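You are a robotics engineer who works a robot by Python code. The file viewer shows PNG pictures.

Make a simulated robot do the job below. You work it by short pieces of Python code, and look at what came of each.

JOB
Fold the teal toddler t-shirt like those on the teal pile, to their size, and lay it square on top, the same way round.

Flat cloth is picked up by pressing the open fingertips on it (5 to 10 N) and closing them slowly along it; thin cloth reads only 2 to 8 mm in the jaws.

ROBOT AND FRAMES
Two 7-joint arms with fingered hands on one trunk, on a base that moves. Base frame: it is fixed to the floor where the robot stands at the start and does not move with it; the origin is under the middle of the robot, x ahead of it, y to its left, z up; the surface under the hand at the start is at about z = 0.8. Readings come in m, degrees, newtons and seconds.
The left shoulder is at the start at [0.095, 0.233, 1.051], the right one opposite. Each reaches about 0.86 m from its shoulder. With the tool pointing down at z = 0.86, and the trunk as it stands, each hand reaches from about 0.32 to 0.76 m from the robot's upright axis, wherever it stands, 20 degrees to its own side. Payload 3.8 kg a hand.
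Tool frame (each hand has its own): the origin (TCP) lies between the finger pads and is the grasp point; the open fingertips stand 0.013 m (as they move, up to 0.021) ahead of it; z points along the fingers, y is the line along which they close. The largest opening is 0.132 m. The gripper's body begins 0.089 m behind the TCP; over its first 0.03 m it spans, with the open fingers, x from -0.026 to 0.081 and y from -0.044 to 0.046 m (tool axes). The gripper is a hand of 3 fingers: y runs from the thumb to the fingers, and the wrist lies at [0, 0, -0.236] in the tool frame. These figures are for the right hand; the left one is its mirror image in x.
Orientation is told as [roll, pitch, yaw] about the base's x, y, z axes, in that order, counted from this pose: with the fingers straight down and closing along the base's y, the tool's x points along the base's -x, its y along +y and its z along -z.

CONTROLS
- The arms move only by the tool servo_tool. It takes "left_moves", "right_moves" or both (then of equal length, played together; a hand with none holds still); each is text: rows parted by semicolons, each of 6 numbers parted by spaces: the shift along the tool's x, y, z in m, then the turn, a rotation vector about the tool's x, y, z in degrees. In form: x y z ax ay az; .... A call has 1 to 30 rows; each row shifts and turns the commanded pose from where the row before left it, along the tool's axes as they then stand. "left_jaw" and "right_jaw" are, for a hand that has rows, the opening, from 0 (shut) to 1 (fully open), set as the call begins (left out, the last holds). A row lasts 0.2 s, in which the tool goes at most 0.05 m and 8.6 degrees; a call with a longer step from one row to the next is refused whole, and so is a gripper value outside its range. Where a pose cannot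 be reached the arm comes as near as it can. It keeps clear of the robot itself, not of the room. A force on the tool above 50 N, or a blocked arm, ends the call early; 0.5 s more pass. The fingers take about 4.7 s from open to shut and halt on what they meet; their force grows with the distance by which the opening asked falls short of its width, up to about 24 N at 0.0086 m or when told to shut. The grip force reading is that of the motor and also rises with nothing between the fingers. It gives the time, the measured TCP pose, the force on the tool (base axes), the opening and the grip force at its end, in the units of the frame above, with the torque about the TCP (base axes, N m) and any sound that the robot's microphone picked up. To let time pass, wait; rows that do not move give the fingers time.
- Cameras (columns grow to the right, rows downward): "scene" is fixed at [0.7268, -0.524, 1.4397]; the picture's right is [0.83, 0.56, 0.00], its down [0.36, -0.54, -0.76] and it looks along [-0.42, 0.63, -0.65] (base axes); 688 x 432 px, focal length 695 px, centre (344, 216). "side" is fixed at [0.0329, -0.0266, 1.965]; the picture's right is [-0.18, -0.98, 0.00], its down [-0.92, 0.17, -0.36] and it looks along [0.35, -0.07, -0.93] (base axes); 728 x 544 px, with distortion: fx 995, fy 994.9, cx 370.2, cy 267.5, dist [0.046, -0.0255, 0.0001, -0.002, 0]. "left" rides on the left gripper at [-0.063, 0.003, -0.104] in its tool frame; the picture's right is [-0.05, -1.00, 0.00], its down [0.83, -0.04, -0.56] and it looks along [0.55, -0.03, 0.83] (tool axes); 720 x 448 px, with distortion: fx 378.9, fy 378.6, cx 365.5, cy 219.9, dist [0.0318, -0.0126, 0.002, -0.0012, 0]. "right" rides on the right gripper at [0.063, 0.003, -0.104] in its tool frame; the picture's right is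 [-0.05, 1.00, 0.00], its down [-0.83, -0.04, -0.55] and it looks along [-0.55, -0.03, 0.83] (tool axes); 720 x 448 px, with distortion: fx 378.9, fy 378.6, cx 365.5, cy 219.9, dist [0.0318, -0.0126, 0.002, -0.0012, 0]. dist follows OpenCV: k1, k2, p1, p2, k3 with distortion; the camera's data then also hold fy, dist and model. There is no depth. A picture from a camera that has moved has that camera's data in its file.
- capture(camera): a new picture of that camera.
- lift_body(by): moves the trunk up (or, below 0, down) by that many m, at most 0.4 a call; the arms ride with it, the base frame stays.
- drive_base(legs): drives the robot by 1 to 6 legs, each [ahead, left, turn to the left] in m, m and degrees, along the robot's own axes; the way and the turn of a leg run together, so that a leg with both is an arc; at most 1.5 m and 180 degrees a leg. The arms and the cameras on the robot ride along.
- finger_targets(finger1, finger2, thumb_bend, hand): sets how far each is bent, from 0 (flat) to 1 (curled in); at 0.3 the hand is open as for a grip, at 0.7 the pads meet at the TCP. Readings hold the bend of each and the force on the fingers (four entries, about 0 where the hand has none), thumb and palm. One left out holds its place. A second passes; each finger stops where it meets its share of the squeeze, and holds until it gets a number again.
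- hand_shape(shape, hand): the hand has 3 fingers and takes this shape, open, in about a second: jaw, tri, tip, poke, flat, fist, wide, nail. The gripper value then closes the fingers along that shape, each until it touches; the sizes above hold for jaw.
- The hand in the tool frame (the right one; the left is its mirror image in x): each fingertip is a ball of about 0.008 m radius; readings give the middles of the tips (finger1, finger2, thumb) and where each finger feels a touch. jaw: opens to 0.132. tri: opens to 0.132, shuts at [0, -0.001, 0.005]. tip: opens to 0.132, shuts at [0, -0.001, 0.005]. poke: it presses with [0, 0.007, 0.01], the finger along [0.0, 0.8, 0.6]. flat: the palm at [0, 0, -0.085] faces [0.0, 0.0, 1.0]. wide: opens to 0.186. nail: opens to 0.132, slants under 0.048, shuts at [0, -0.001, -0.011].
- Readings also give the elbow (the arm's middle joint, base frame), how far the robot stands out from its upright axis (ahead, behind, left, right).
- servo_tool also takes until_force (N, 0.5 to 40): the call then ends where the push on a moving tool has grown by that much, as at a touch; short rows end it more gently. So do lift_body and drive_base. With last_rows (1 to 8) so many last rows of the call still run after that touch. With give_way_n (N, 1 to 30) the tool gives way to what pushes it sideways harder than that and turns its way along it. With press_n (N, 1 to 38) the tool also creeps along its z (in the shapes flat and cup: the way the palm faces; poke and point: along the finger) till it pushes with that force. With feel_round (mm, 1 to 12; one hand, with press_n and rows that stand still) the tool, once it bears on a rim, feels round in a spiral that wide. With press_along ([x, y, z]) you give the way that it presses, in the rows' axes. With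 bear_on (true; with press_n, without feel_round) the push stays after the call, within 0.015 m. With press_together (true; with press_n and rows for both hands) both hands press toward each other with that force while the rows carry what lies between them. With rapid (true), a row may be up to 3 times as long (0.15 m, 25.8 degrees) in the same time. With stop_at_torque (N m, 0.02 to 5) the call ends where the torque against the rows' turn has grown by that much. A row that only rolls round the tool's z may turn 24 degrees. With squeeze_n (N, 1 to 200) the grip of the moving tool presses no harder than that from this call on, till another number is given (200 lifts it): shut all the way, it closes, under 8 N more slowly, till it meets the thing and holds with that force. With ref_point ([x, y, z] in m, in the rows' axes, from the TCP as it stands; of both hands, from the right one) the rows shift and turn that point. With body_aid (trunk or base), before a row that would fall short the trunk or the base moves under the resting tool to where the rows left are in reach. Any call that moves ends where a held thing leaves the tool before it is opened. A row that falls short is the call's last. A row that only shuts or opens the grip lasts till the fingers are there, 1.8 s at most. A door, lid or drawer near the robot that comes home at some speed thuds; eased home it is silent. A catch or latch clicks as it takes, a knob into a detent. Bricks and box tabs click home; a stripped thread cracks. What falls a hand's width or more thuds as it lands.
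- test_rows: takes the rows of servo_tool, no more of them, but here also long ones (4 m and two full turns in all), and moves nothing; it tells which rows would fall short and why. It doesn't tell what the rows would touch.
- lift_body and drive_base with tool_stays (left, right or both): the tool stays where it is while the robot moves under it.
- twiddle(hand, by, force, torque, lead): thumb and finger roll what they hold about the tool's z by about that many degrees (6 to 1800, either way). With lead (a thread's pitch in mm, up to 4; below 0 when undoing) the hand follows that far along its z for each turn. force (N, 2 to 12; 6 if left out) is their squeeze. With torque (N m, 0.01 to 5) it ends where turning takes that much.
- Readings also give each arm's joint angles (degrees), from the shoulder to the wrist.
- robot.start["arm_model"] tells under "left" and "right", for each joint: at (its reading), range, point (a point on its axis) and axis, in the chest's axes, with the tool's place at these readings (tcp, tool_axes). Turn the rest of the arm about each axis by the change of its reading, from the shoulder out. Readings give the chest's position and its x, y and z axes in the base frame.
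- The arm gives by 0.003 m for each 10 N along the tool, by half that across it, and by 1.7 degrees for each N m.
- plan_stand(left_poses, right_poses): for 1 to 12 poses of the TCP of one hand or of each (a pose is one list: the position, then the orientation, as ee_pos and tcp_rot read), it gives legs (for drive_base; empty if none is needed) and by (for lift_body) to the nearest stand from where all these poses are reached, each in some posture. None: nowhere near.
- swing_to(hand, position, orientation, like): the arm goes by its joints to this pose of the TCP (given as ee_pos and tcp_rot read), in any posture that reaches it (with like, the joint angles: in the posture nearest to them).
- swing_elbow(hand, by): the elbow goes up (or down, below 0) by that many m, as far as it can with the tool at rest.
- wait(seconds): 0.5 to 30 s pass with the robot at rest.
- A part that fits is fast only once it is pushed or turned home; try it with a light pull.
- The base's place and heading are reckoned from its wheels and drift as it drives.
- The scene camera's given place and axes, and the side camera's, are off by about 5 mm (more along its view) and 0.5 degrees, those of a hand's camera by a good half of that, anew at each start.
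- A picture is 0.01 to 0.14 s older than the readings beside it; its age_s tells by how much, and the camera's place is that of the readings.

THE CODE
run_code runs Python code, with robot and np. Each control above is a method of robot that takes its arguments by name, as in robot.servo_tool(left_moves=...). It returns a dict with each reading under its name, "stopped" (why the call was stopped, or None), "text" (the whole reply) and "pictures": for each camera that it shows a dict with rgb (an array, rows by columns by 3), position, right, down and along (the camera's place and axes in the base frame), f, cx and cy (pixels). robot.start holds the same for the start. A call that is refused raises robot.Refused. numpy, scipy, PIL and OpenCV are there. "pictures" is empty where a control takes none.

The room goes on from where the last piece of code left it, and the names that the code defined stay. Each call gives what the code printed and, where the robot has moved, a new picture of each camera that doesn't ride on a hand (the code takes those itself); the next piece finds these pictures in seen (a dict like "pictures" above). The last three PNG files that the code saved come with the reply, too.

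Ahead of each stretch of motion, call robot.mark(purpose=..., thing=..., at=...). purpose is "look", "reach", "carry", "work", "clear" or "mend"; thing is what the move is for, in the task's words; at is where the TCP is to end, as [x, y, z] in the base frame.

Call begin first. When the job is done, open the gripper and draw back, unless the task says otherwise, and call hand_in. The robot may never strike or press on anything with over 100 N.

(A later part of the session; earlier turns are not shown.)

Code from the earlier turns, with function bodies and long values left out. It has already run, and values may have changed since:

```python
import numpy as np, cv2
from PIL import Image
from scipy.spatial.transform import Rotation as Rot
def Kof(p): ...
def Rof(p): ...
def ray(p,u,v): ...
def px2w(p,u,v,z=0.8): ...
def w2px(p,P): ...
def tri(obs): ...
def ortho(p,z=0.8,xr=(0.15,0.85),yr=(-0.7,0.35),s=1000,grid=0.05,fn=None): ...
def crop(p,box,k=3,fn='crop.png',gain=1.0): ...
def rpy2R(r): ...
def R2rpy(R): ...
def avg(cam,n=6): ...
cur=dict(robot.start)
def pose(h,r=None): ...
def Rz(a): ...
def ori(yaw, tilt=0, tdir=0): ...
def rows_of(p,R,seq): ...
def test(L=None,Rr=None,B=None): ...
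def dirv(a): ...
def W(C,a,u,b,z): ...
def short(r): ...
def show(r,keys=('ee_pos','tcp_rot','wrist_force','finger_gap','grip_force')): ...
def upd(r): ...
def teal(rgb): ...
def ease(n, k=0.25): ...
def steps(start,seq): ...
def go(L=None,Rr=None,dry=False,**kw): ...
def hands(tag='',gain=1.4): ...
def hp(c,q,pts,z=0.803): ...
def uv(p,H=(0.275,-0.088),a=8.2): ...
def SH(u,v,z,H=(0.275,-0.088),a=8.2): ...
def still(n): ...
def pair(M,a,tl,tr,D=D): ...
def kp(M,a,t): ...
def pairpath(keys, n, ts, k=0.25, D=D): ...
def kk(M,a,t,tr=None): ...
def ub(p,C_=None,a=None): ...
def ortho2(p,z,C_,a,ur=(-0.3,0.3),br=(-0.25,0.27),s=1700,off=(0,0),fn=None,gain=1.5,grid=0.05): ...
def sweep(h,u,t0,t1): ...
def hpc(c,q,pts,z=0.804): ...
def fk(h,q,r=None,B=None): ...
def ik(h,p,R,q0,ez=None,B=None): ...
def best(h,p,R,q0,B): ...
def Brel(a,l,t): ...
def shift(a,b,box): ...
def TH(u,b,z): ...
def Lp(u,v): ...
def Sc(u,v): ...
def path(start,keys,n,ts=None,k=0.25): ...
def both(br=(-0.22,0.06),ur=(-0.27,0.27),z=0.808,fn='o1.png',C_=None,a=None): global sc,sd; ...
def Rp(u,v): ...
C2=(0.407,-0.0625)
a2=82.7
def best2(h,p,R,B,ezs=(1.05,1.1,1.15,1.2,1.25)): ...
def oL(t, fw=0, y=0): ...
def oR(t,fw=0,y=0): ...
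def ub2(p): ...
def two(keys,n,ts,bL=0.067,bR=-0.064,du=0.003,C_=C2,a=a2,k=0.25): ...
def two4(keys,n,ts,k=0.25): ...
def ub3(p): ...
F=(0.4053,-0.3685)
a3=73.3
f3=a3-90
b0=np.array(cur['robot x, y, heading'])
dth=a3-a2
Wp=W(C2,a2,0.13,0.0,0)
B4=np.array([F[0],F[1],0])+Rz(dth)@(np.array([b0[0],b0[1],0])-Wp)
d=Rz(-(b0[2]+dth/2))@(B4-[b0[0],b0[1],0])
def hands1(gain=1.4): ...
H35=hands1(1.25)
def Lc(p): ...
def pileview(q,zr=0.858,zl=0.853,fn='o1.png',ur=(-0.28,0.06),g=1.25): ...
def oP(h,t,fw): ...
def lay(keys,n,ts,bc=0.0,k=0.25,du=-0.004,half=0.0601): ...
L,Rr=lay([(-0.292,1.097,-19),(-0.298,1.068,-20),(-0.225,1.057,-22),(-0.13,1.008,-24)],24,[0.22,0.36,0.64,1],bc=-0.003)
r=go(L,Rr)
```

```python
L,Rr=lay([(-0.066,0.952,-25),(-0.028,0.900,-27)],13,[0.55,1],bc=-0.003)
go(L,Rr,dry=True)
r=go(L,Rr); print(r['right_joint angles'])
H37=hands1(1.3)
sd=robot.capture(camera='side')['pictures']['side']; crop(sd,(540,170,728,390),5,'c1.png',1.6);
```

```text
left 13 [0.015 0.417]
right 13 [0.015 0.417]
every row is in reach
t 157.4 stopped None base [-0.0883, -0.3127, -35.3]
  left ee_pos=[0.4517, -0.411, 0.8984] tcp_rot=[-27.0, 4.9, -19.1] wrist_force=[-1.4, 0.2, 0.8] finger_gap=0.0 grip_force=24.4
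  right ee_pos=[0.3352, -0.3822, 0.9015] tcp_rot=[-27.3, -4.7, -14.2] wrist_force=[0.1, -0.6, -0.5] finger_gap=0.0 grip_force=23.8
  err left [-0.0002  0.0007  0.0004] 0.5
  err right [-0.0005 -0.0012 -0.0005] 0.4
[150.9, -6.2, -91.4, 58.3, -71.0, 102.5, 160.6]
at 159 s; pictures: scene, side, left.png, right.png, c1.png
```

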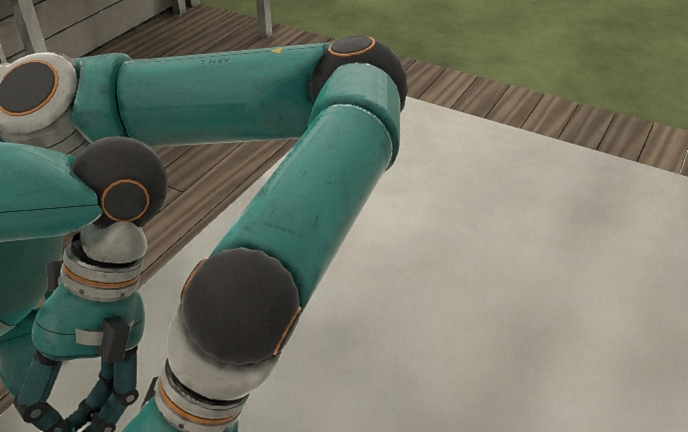

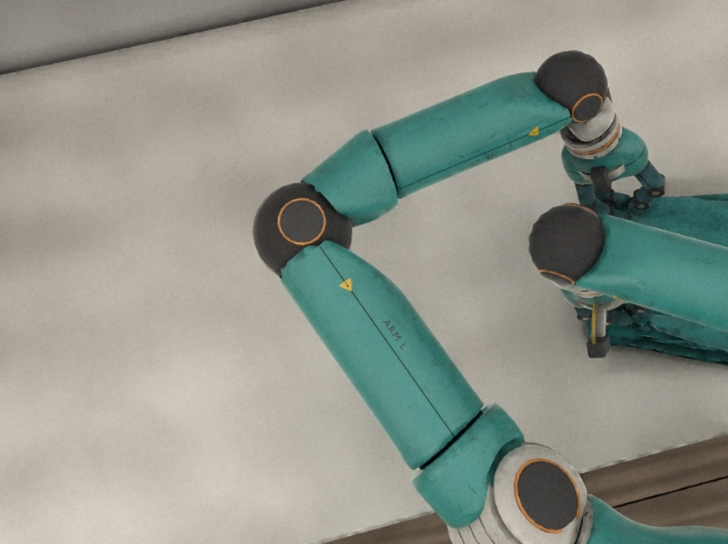

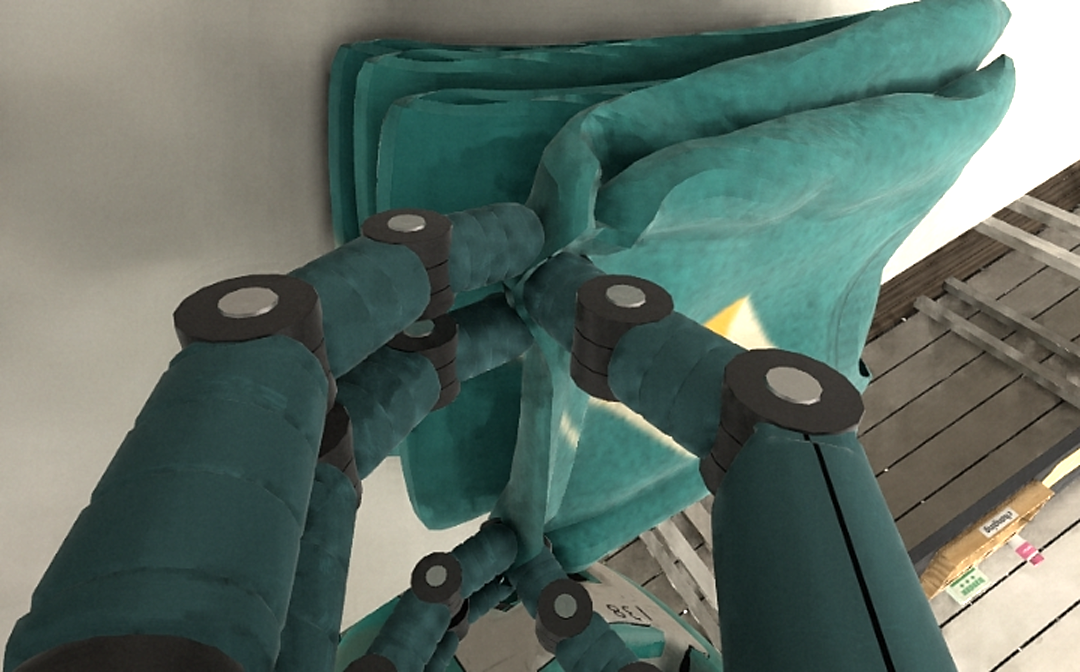

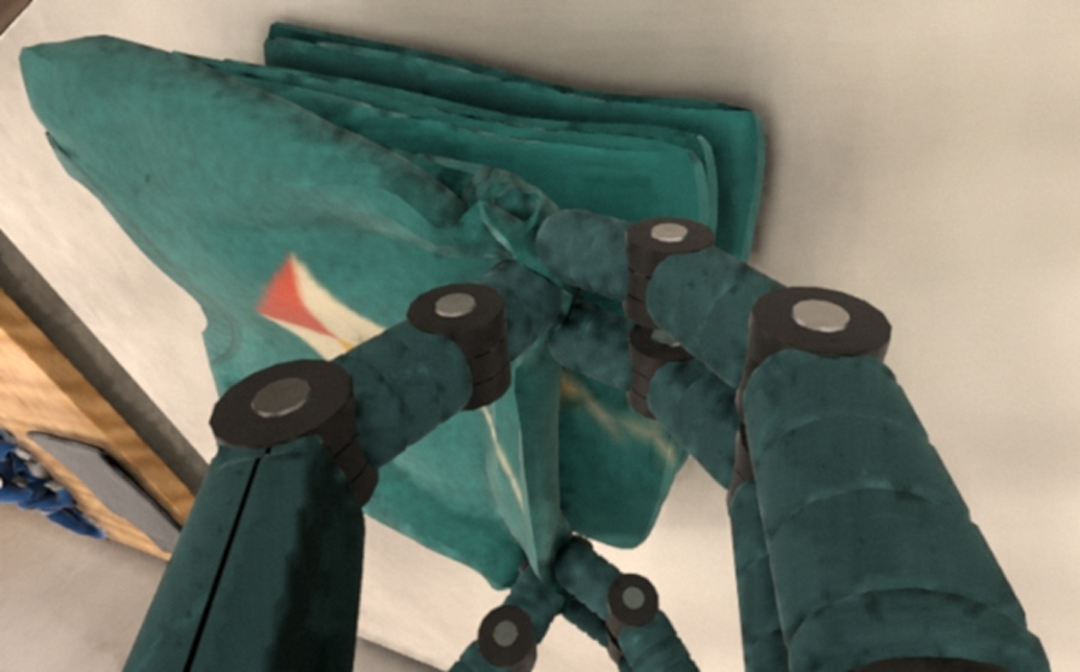

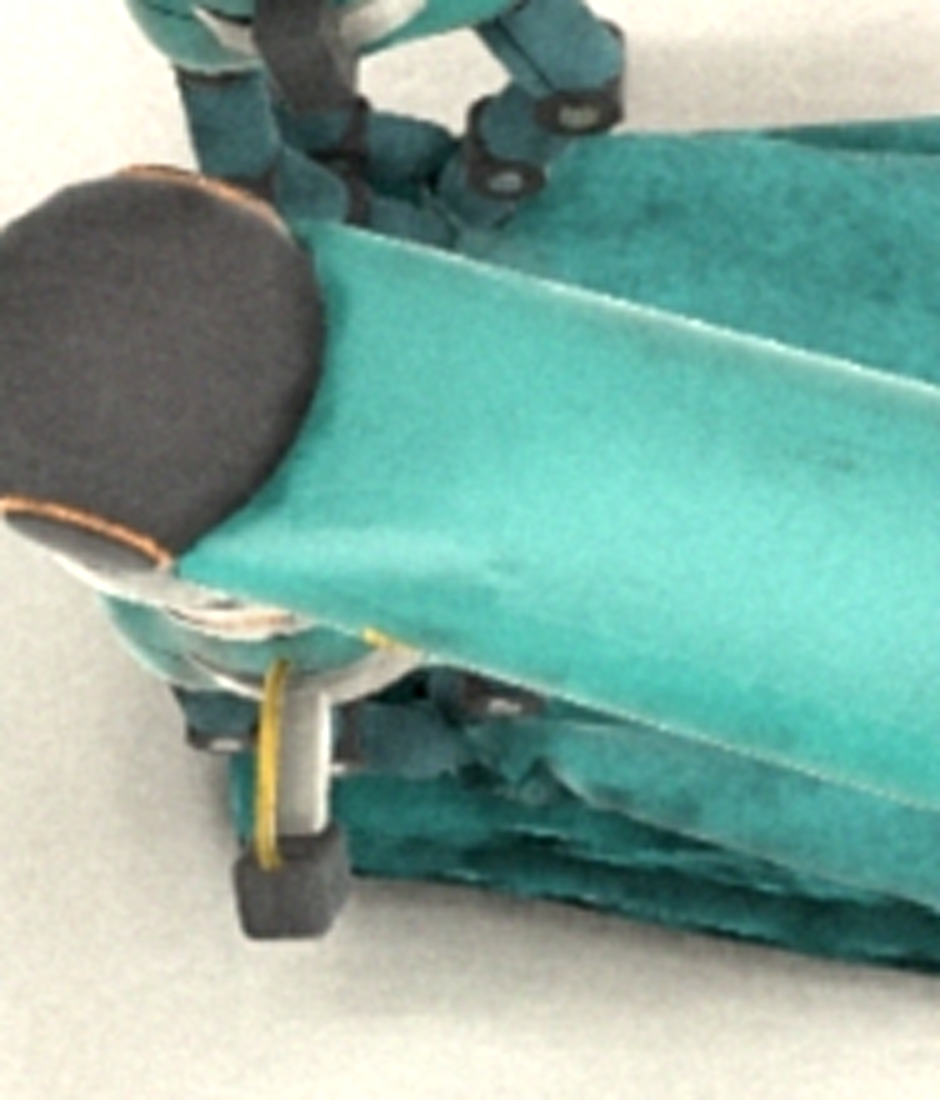

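```python
print(cur['t'],ub3(pose('left')[0]),pose('left')[0][2],ub3(pose('right')[0]),pose('right')[0][2])
H37={c:avg(c,3) for c in ('left','right')}
print('pile fold edge, left cam',[[ub3(px2w(H37['left'],*Lp(*p_),z)).tolist() for z in (0.848,0.855)] for p_ in [(392,103),(380,150),(377,200),(400,460),(425,527)]])
print('pile far edge, left cam',[[ub3(px2w(H37['left'],*Lp(*p_),z)).tolist() for z in (0.848,0.855)] for p_ in [(450,90),(600,88)]])
print('pile fold edge, right cam',[[ub3(px2w(H37['right'],*Rp(*p_),z)).tolist() for z in (0.853,0.86)] for p_ in [(697,152),(708,200),(685,460),(640,545)]])
print('pile near edge, right cam',[[ub3(px2w(H37['right'],*Rp(*p_),z)).tolist() for z in (0.853,0.86)] for p_ in [(640,142),(500,128),(400,108)]])
for l_,r_ in [((745,297),(345,350)),((866,372),(48,132))]:
    X,e=tri([(H37['left'],*Lp(*l_)),(H37['right'],*Rp(*r_))]); print(ub3(X),X[2].round(4),e)
print('packet right cam',[[ub3(px2w(H37['right'],*Rp(*p_),z)).tolist() for z in (0.865,0.875)] for p_ in [(22,52),(100,37),(250,90),(48,132),(205,330),(257,310),(292,254)]])
print('packet left cam',[[ub3(px2w(H37['left'],*Lp(*p_),z)).tolist() for z in (0.862,0.875)] for p_ in [(1003,55),(1008,10),(750,65),(750,130),(866,372)]])
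pileview(H37,zr=0.868,zl=0.863,ur=(-0.29,0.05),g=1.4)
for c in H37: Image.fromarray(np.clip(cv2.resize(H37[c]['rgb'],None,fx=1.5,fy=1.5,interpolation=cv2.INTER_CUBIC)*1.4,0,255).astype(np.uint8)).save(f'{c}.png')
```

```text
157.4 [-0.0274  0.0567] 0.8984 [-0.0333 -0.0632] 0.9015
pile fold edge, left cam [[[-0.0125, 0.0823], [-0.0108, 0.0847]], [[-0.0083, 0.0714], [-0.0068, 0.0744]], [[-0.0059, 0.0583], [-0.0046, 0.062]], [[-0.0016, -0.0478], [-0.0004, -0.0386]], [[-0.0077, -0.0976], [-0.0063, -0.0859]]]
pile far edge, left cam [[[-0.0269, 0.084], [-0.0245, 0.0863]], [[-0.0703, 0.0806], [-0.0657, 0.0831]]]
pile fold edge, right cam [[[-0.0158, -0.0802], [-0.0142, -0.0831]], [[-0.0117, -0.0684], [-0.0103, -0.0719]], [[-0.0073, 0.0328], [-0.0061, 0.0241]], [[-0.0209, 0.099], [-0.019, 0.0868]]]
pile near edge, right cam [[[-0.0303, -0.0809], [-0.028, -0.0837]], [[-0.0713, -0.0797], [-0.0668, -0.0826]], [[-0.1058, -0.0816], [-0.0995, -0.0844]]]
[-0.1341  0.0058] 0.8737 [np.float64(0.0047), np.float64(0.0047)]
[-0.2384 -0.0691] 0.881 [np.float64(0.0057), np.float64(0.0057)]
packet right cam [[[-0.2767, -0.0886], [-0.2529, -0.0924]], [[-0.2196, -0.0969], [-0.2005, -0.1]], [[-0.1535, -0.0857], [-0.1398, -0.0898]], [[-0.2943, -0.0554], [-0.2691, -0.0619]], [[-0.2573, 0.0435], [-0.2351, 0.0289]], [[-0.204, 0.0148], [-0.1861, 0.0025]], [[-0.1644, -0.0241], [-0.1497, -0.0331]]]
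packet left cam [[[-0.2335, 0.0809], [-0.2064, 0.0861]], [[-0.2217, 0.096], [-0.1958, 0.0996]], [[-0.1096, 0.0872], [-0.0957, 0.0917]], [[-0.1171, 0.068], [-0.1024, 0.0746]], [[-0.2689, -0.0942], [-0.2381, -0.0704]]]
at 159 s; pictures: o1.png, left.png, right.png
```

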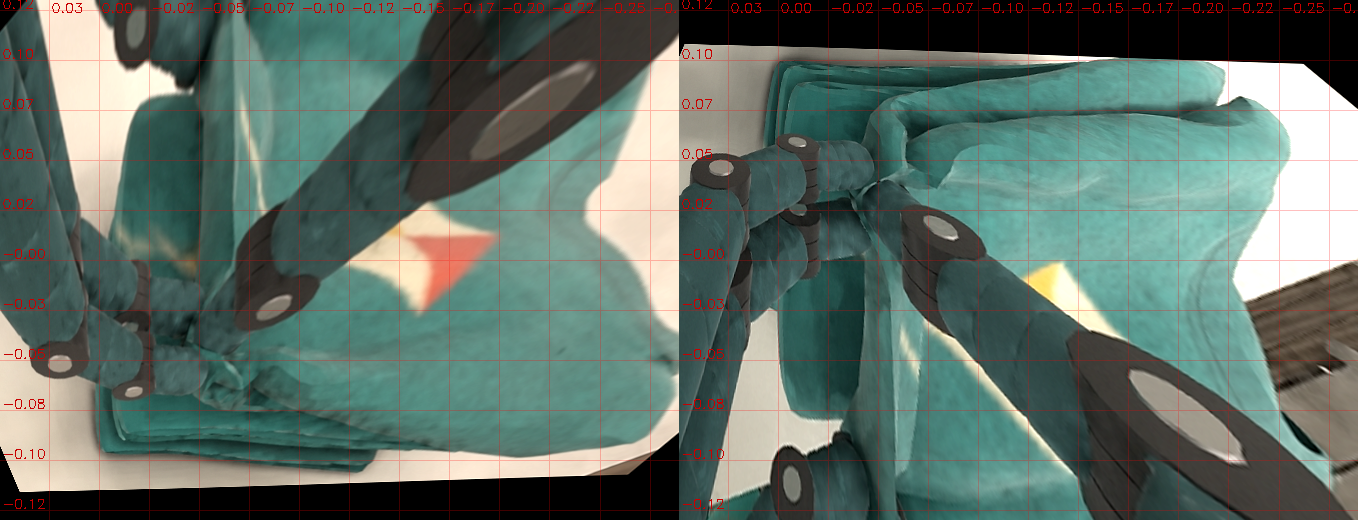

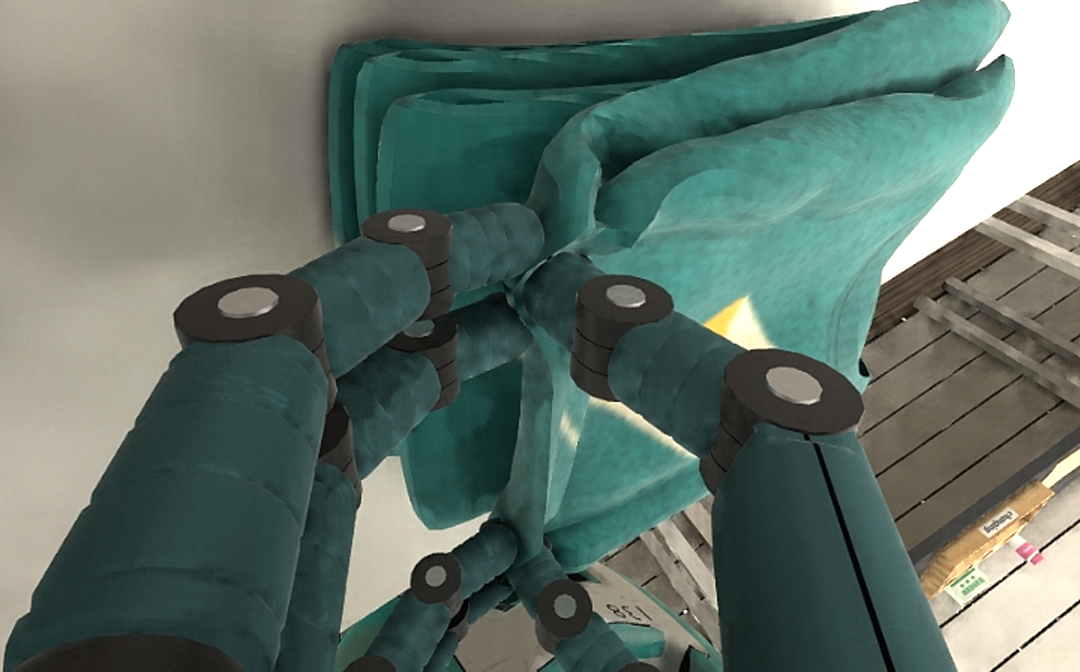

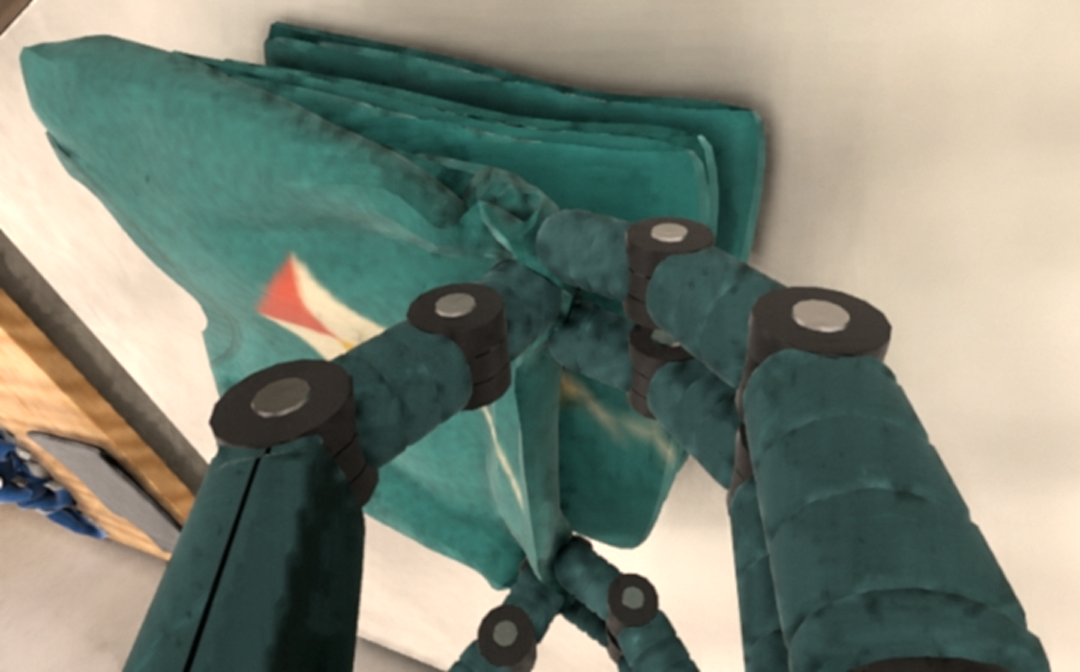

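```python
L,Rr=lay([(-0.004,0.887,-27)],7,[1],bc=0.001)
go(L,Rr,dry=True)
robot.mark(purpose='carry',thing='teal toddler t-shirt',at=list(map(float,L[-1][0])))
r=go(L,Rr); print(r['right_joint angles'],r['left_fingertips'],r['right_fingertips'])
H38=hands1(1.4)
sd=robot.capture(camera='side')['pictures']['side']; crop(sd,(540,170,728,390),5,'c1.png',1.6);
```

```text
left 7 [0.005 0.081]
right 7 [0.005 0.066]
every row is in reach
t 161.0 stopped None base [-0.0883, -0.3127, -35.3]
  left ee_pos=[0.4625, -0.3907, 0.8846] tcp_rot=[-26.9, 4.2, -18.7] wrist_force=[-1.8, 0.2, 1.2] finger_gap=0.0 grip_force=24.2
  right ee_pos=[0.3459, -0.3593, 0.889] tcp_rot=[-26.9, -4.2, -14.3] wrist_force=[0.7, -1.1, 0.4] finger_gap=0.0 grip_force=23.7
  err left [-0.0002 -0.0008 -0.0004] 0.4
  err right [-0.0005 -0.0001  0.    ] 0.3
[150.2, -13.0, -91.9, 47.8, -71.5, 103.3, 156.9] [[-0.0119, 0.0074, 0.0037], [0.0125, 0.0075, 0.0054], [-0.0006, -0.0046, 0.004]] [[0.0119, 0.0061, 0.0037], [-0.0114, 0.0072, 0.0036], [0.0001, -0.0061, 0.0033]]
at 162 s; pictures: scene, side, left.png, right.png, c1.png
```

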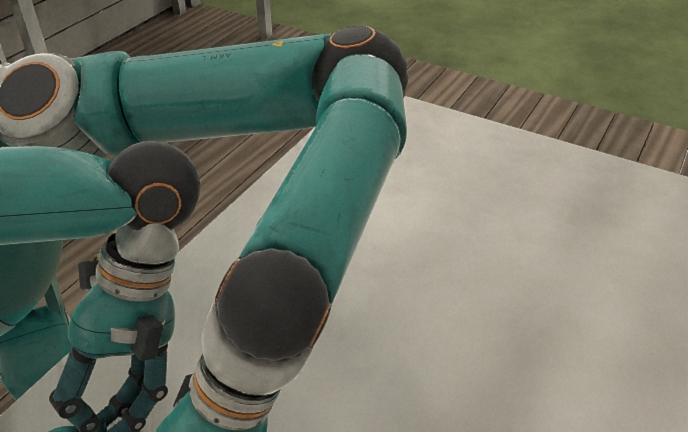

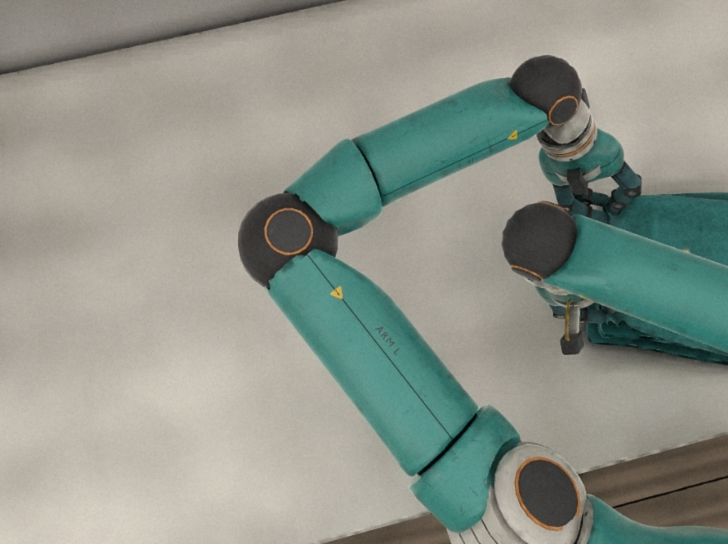

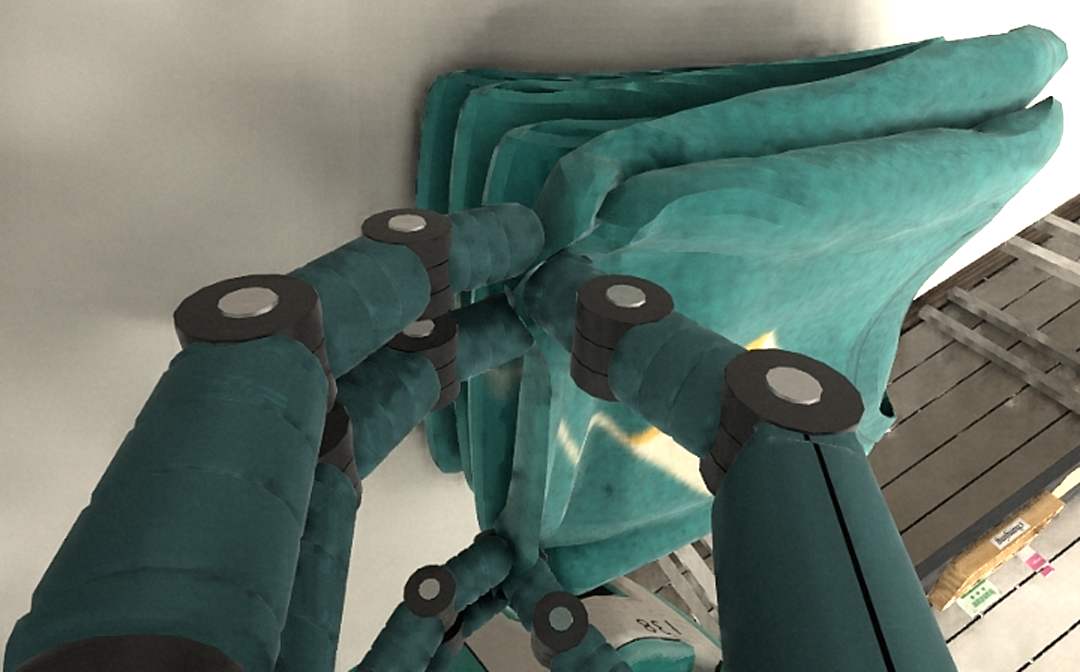

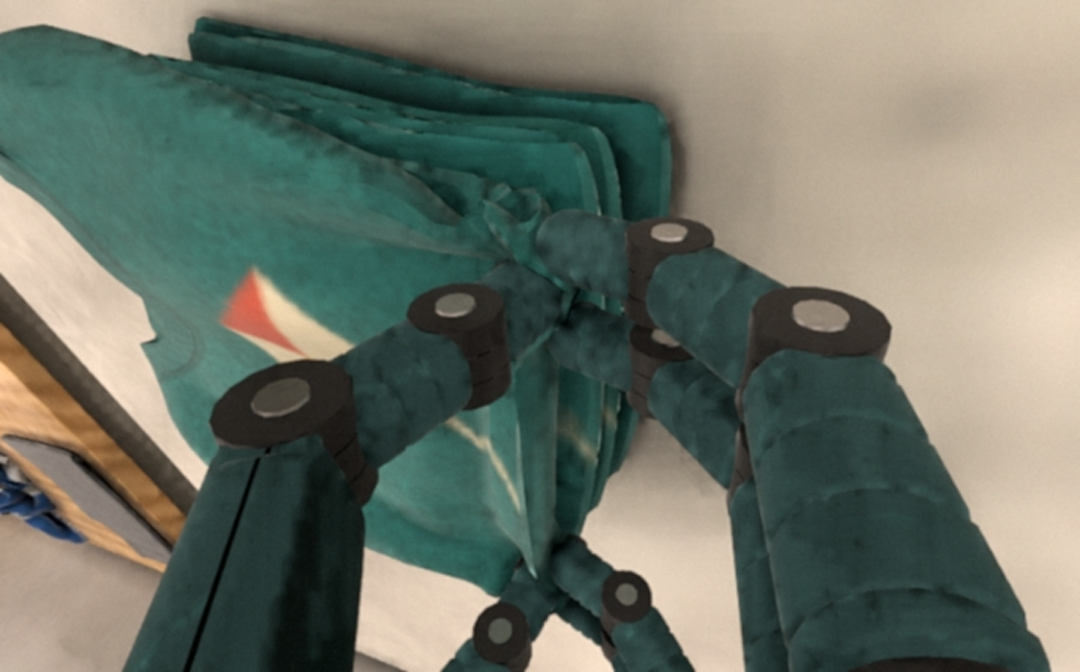

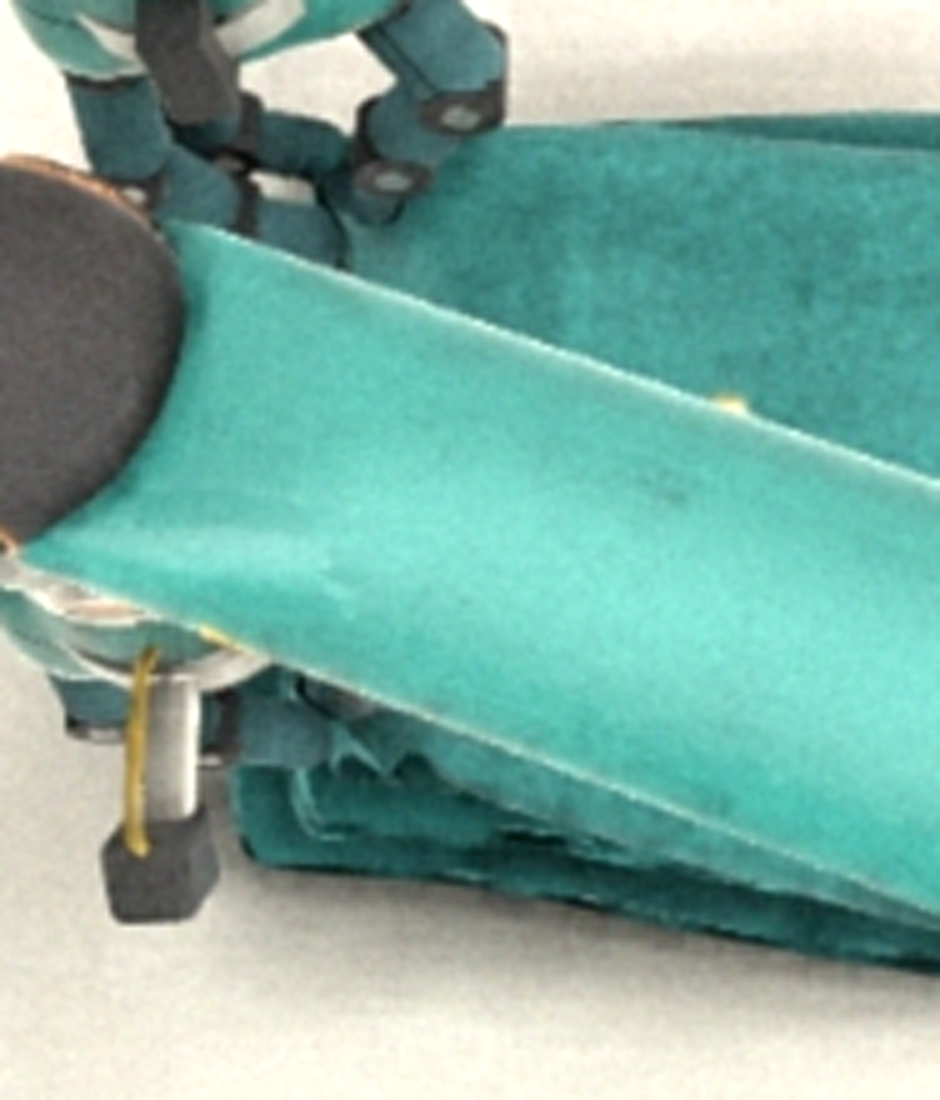

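```python
sdo=dict(sd); sdo['position']=np.array(sd['position'])+[0.006,0.008,0]
X,e=tri([(sdo,685.6,250.0),(H38['left'],*Lp(775,332))]); print('kite far corner',ub3(X),X[2].round(4),e)
for z in (0.872,0.88): print(z,'side: packet kite corner',ub3(px2w(sdo,685.6,250,z)),'far edge',[ub3(px2w(sdo,540+u/5,170+v/5,z-0.005)) for u,v in [(520,127),(900,113),(900,155)]],'near edge',[ub3(px2w(sdo,540+u/5,170+v/5,z-0.005)) for u,v in [(400,775),(660,855),(930,925)]])
print('side: pile kite corner',ub3(px2w(sdo,676,244.5,0.857)),'far',[ub3(px2w(sdo,560+u/5,170+v/5,0.853)) for u,v in [(255,155),(830,188)]],'near',[ub3(px2w(sdo,560+u/5,170+v/5,0.853)) for u,v in [(230,828),(500,835),(830,895)]])
for z in (0.875,0.883):
    print(z,'right: apex, near corner, far neck tip, near edge',[ub3(px2w(H38['right'],*Rp(*p_),z)) for p_ in [(219,322),(255,268),(141,344),(45,25),(240,95)]])
    print(z,'left: far corner, near neck tip, far shoulder, hem corner',[ub3(px2w(H38['left'],*Lp(*p_),z-0.005)) for p_ in [(775,332),(893,415),(1052,97),(1040,27)]])
X,e=tri([(H38['right'],*Rp(141,344)),(H38['left'],*Lp(1052,97))]); print(ub3(X),X[2].round(4),e)
X,e=tri([(H38['right'],*Rp(190,450)),(H38['left'],*Lp(1052,97))]); print(ub3(X),X[2].round(4),e)
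```

```text
kite far corner [-0.091   0.0212] 0.8834 [np.float64(0.0008), np.float64(0.0008)]
0.872 side: packet kite corner [-0.0937  0.0256] far edge [array([-0.0457,  0.0942]), array([-0.1368,  0.1076]), array([-0.1366,  0.0963])] near edge [array([-0.0197, -0.0741]), array([-0.079, -0.087]), array([-0.1398, -0.0971])]
0.88 side: packet kite corner [-0.0913  0.0221] far edge [array([-0.0437,  0.0902]), array([-0.1341,  0.1035]), array([-0.1339,  0.0923])] near edge [array([-0.0179, -0.0768]), array([-0.0768, -0.0896]), array([-0.1371, -0.0996])]
side: pile kite corner [-0.0868  0.0381] far [array([-0.0092,  0.0894]), array([-0.1483,  0.0951])] near [array([-0.0069, -0.084 ]), array([-0.0692, -0.079 ]), array([-0.1446, -0.0853])]
0.875 right: apex, near corner, far neck tip, near edge [array([-0.1658,  0.0039]), array([-0.1273, -0.031 ]), array([-0.2435,  0.0411]), array([-0.1752, -0.1023]), array([-0.1018, -0.0896])]
0.875 left: far corner, near neck tip, far shoulder, hem corner [array([-0.1128,  0.0042]), array([-0.248 , -0.1005]), array([-0.2105,  0.0788]), array([-0.1781,  0.1023])]
0.883 right: apex, near corner, far neck tip, near edge [array([-0.1495, -0.0068]), array([-0.1141, -0.0389]), array([-0.221 ,  0.0274]), array([-0.1581, -0.1046]), array([-0.0906, -0.0929])]
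0.883 left: far corner, near neck tip, far shoulder, hem corner [array([-0.1004,  0.0144]), array([-0.2249, -0.0821]), array([-0.1904,  0.0831]), array([-0.1605,  0.1047])]
[-0.2785  0.0647] 0.8528 [np.float64(0.0092), np.float64(0.0092)]
[-0.2022  0.0807] 0.8851 [np.float64(0.011), np.float64(0.011)]
at 162 s; pictures: none, as the robot has not moved
```

```python
L0,R0_=lay([(-0.003,0.886,-27)],4,[1],bc=0.001)
pl,pr=pose('left'),pose('right')
L=L0+path(L0[-1],[(W(F,a3,0.002,0.062,0.945),oP('L',5,-20)),(W(F,a3,-0.105,0.066,1.075),oP('L',4,0))],15,[0.35,1])
Rr=R0_+path(R0_[-1],[(W(F,a3,-0.002,-0.061,0.949),oP('R',5,-20)),(W(F,a3,-0.11,-0.066,1.08),oP('R',4,0))],15,[0.35,1])
go(L,Rr,dry=True)
robot.mark(purpose='clear',thing='teal toddler t-shirt',at=list(map(float,L[-1][0])))
r=go(L,Rr,left_jaw=1,right_jaw=1)
H39=hands(gain=1.3)
pileview(H39,zr=0.874,zl=0.869,ur=(-0.28,0.05),g=1.3)
```

```text
left 19 [0.024 2.505]
right 19 [0.024 2.505]
every row is in reach
t 167.6 stopped None base [-0.0883, -0.3127, -35.3]
  left ee_pos=[0.4388, -0.4864, 1.0758] tcp_rot=[-0.4, 4.1, -17.0] wrist_force=[0.3, -0.1, 0.3] finger_gap=0.1312 grip_force=0.1
  right ee_pos=[0.3099, -0.4534, 1.0806] tcp_rot=[-0.4, -4.2, -16.8] wrist_force=[-0.5, -0.3, -0.2] finger_gap=0.1306 grip_force=0.1
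  err left [0.0005 0.0016 0.0008] 0.5
  err right [-0.0006  0.0015  0.0006] 0.5
at 168 s; pictures: scene, side, left.png, right.png, o1.png
```

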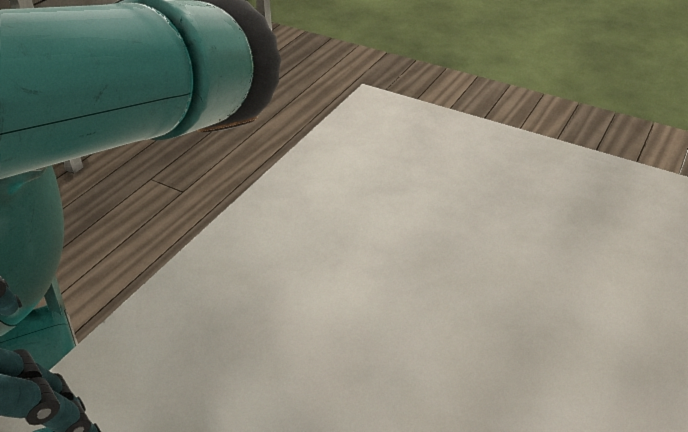

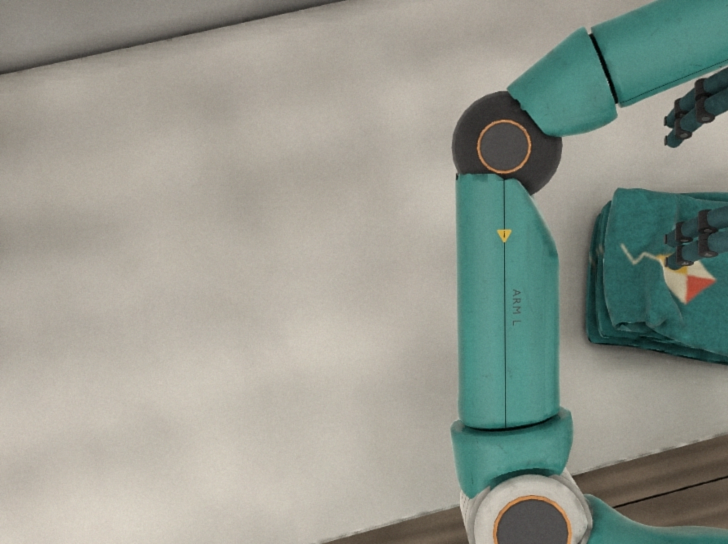

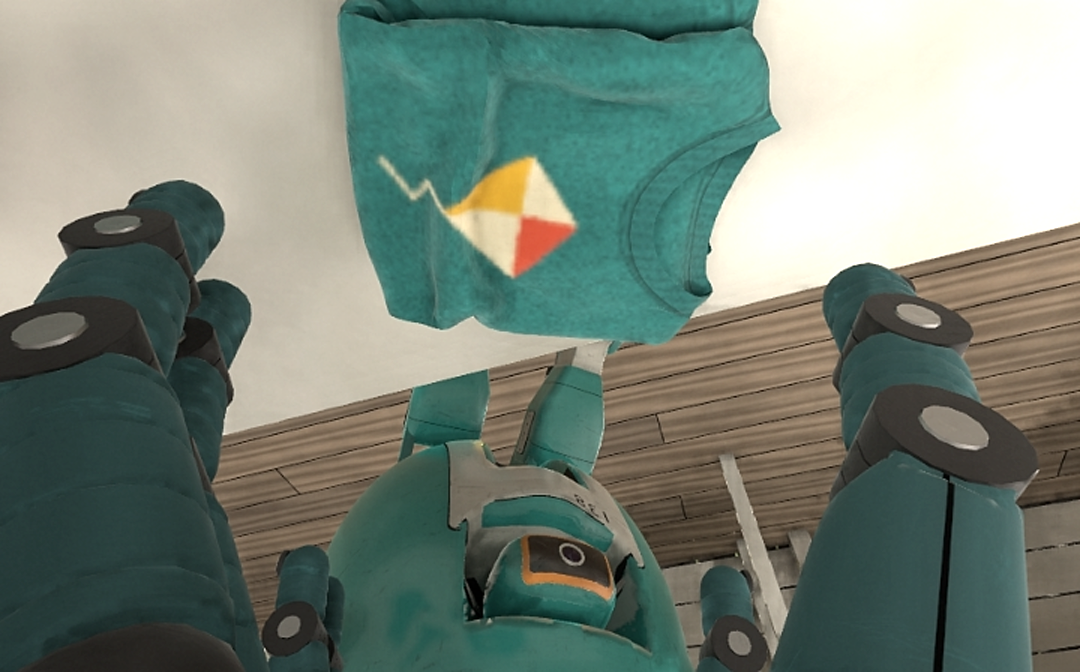

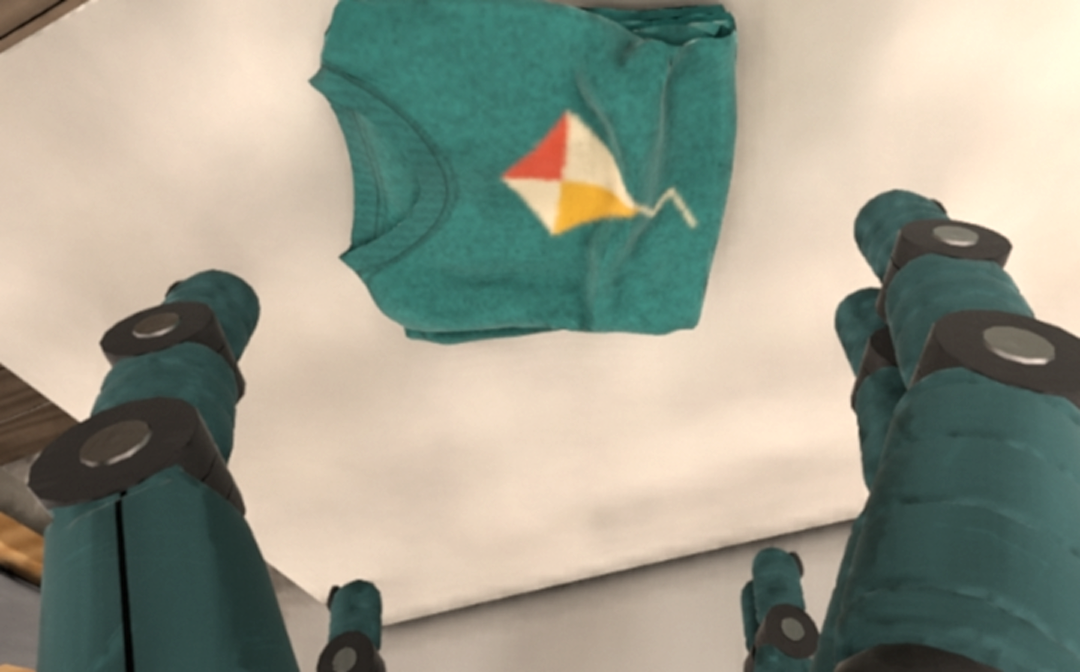

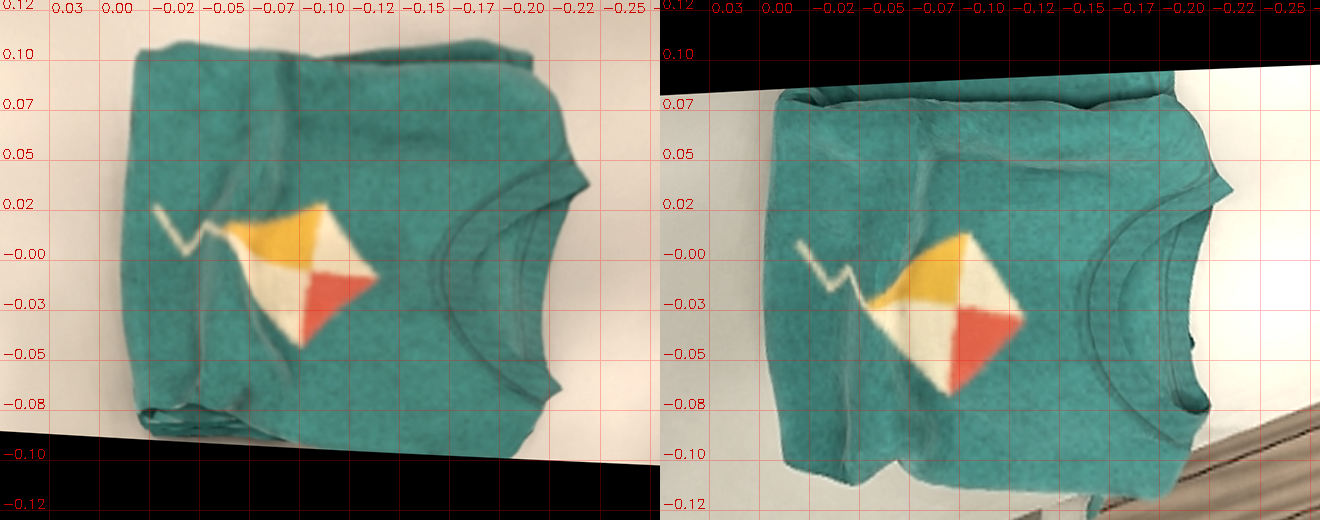

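```python
import inspect
H40=hands(gain=1.2)
sd40=avg('side',6); sc40=avg('scene',6)
a_=cv2.resize(sd40['rgb'],None,fx=1.2,fy=1.2,interpolation=cv2.INTER_CUBIC)
b_=cv2.resize(sc40['rgb'],None,fx=1.27,fy=1.27,interpolation=cv2.INTER_CUBIC)
w=min(a_.shape[1],b_.shape[1])
Image.fromarray(np.vstack([a_[:,:w],b_[:,:w]])).save('fixed.png')
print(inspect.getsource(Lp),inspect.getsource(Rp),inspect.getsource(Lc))
for c in H40: print(c,H40[c]['position'])
```

```text
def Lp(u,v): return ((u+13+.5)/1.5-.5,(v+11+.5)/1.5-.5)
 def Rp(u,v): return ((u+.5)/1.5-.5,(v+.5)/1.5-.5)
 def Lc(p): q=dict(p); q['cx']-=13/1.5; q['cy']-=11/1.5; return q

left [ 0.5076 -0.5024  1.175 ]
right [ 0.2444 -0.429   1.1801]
at 168 s; pictures: left.png, right.png, fixed.png
```

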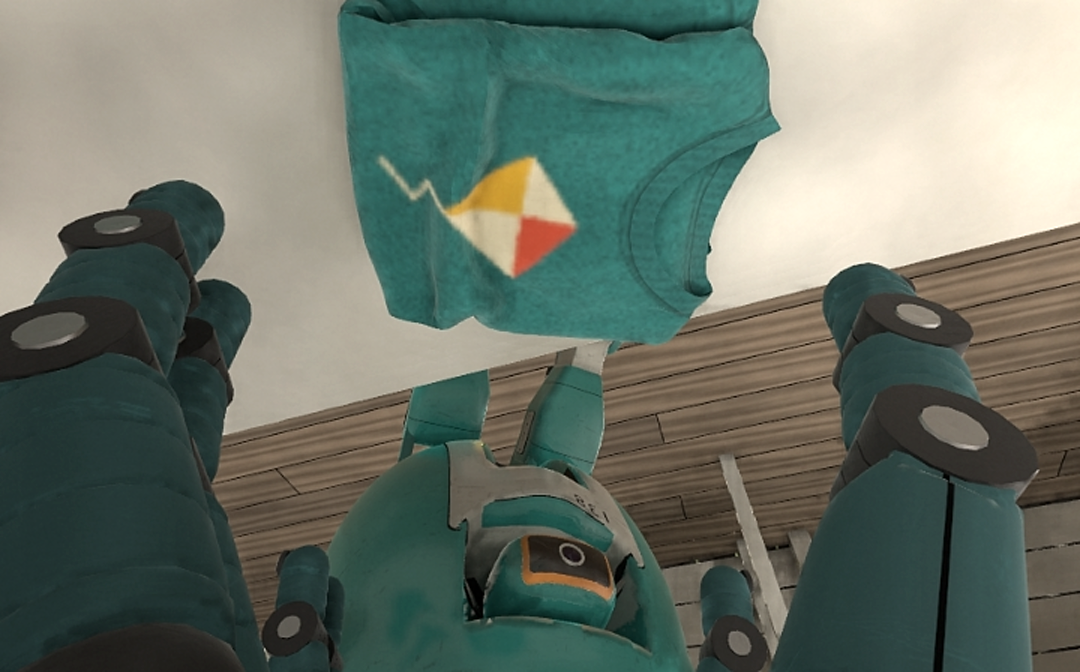

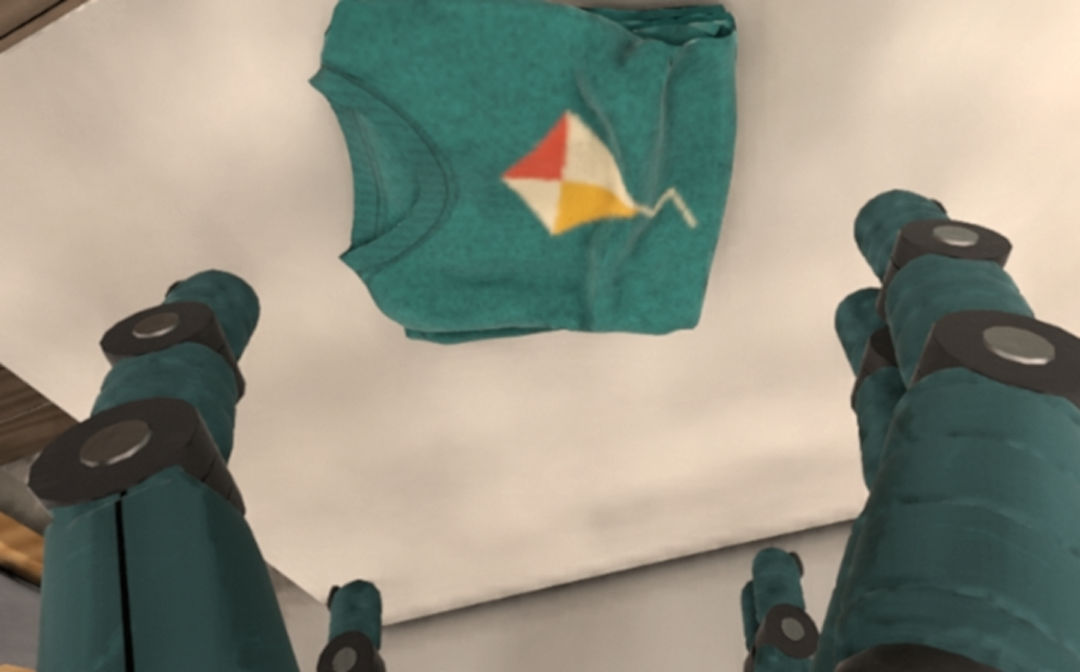

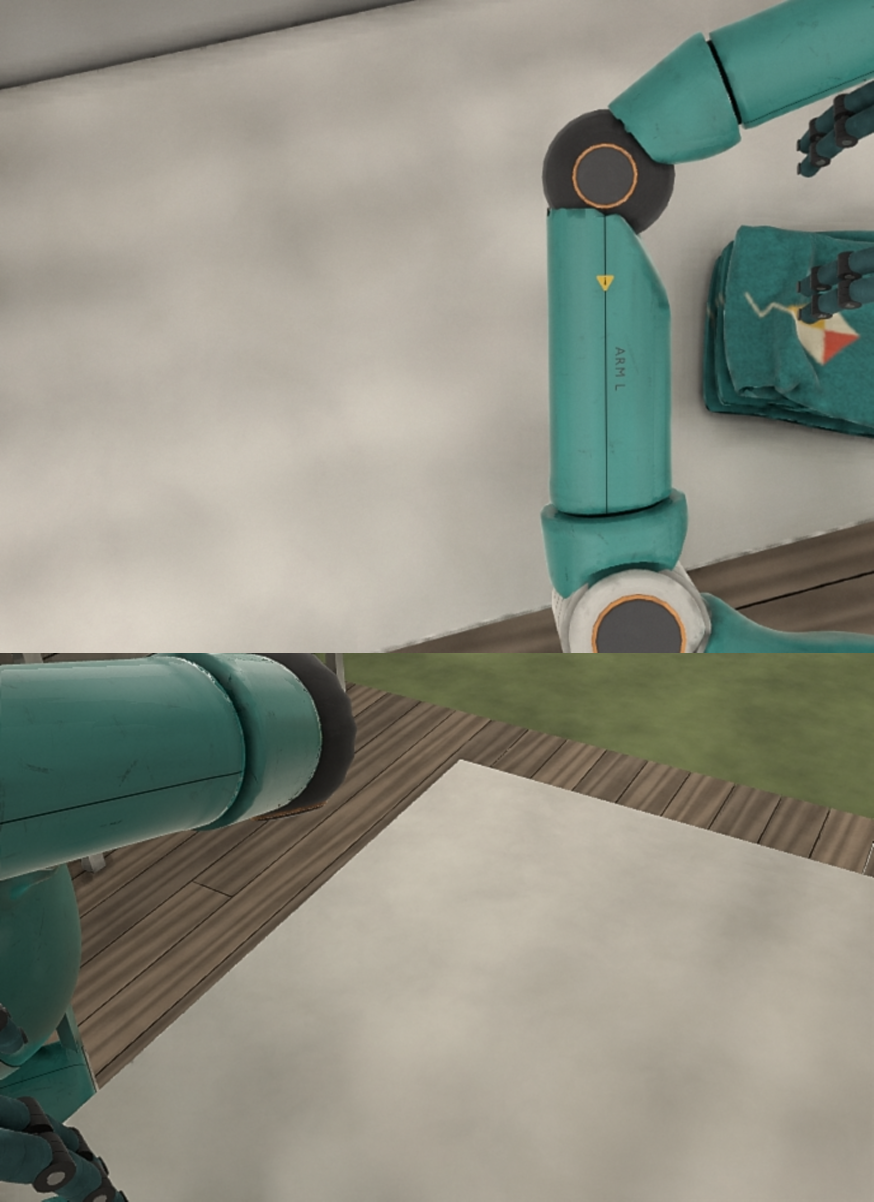

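```python
pts={'apex':((577,226),(503,179)),'red':((513,277),(568,111)),'yellow':((531,156),(553,235)),'centre':((521,215),(562,181)),
'tailtip':((380,158),(695,226)),'bottom':((447,212),(637,210)),'neckfar':((780,127),(340,258)),'necknear':((712,292),(308,80)),
'neckbottom':((623,222),(456,180)),'tailbend':((427,181),(650,214)),'tailbend2':((414,198),(672,190)),
'foldfar':((341,14),(697,326)),'foldnear':((389,316),(736,36)),'shoulderfar':((748,28),(385,316))}
for k_,(l,r) in pts.items():
    X,e=tri([(H40['left'],*Lp(*l)),(H40['right'],*Rp(*r))])
    print(k_,np.round(ub3(X),4),round(X[2],4),e)
pileview(H40,0.885,0.88,fn='o1.png',g=1.2)
crop(sd40,(560,160,728,390),k=4,fn='crop.png',gain=1.4)
a_=crop(H40['right'],(190,0,510,240),k=3.3,fn=None,gain=1.5)
b_=crop(H40['left'],(210,0,530,240),k=3.3,fn=None,gain=1.5)
Image.fromarray(np.vstack([a_,b_])).save('z.png')
```

```text
apex [-0.1331 -0.0161] 0.8928 [np.float64(0.003), np.float64(0.003)]
red [-0.0978 -0.05  ] 0.8953 [np.float64(0.0027), np.float64(0.0027)]
yellow [-0.1071  0.0213] 0.888 [np.float64(0.0043), np.float64(0.0043)]
centre [-0.1018 -0.012 ] 0.89 [np.float64(0.0032), np.float64(0.0032)]
tailtip [-0.0282  0.0183] 0.8915 [np.float64(0.003), np.float64(0.003)]
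bottom [-0.0635 -0.002 ] 0.9088 [np.float64(0.0031), np.float64(0.0031)]
neckfar [-0.2389  0.0368] 0.8745 [np.float64(0.0047), np.float64(0.0047)]
necknear [-0.2249 -0.0669] 0.88 [np.float64(0.0034), np.float64(0.0034)]
neckbottom [-0.1591 -0.015 ] 0.8882 [np.float64(0.0028), np.float64(0.0028)]
tailbend [-0.0531  0.0081] 0.8944 [np.float64(0.0043), np.float64(0.0043)]
tailbend2 [-0.0431 -0.0038] 0.8907 [np.float64(0.0026), np.float64(0.0026)]
foldfar [-0.0213  0.0849] 0.898 [np.float64(0.0031), np.float64(0.0031)]
foldnear [-0.0226 -0.0792] 0.8987 [np.float64(0.0023), np.float64(0.0023)]
shoulderfar [-0.2155  0.0821] 0.8737 [np.float64(0.0108), np.float64(0.0108)]
at 168 s; pictures: o1.png, crop.png, z.png
```

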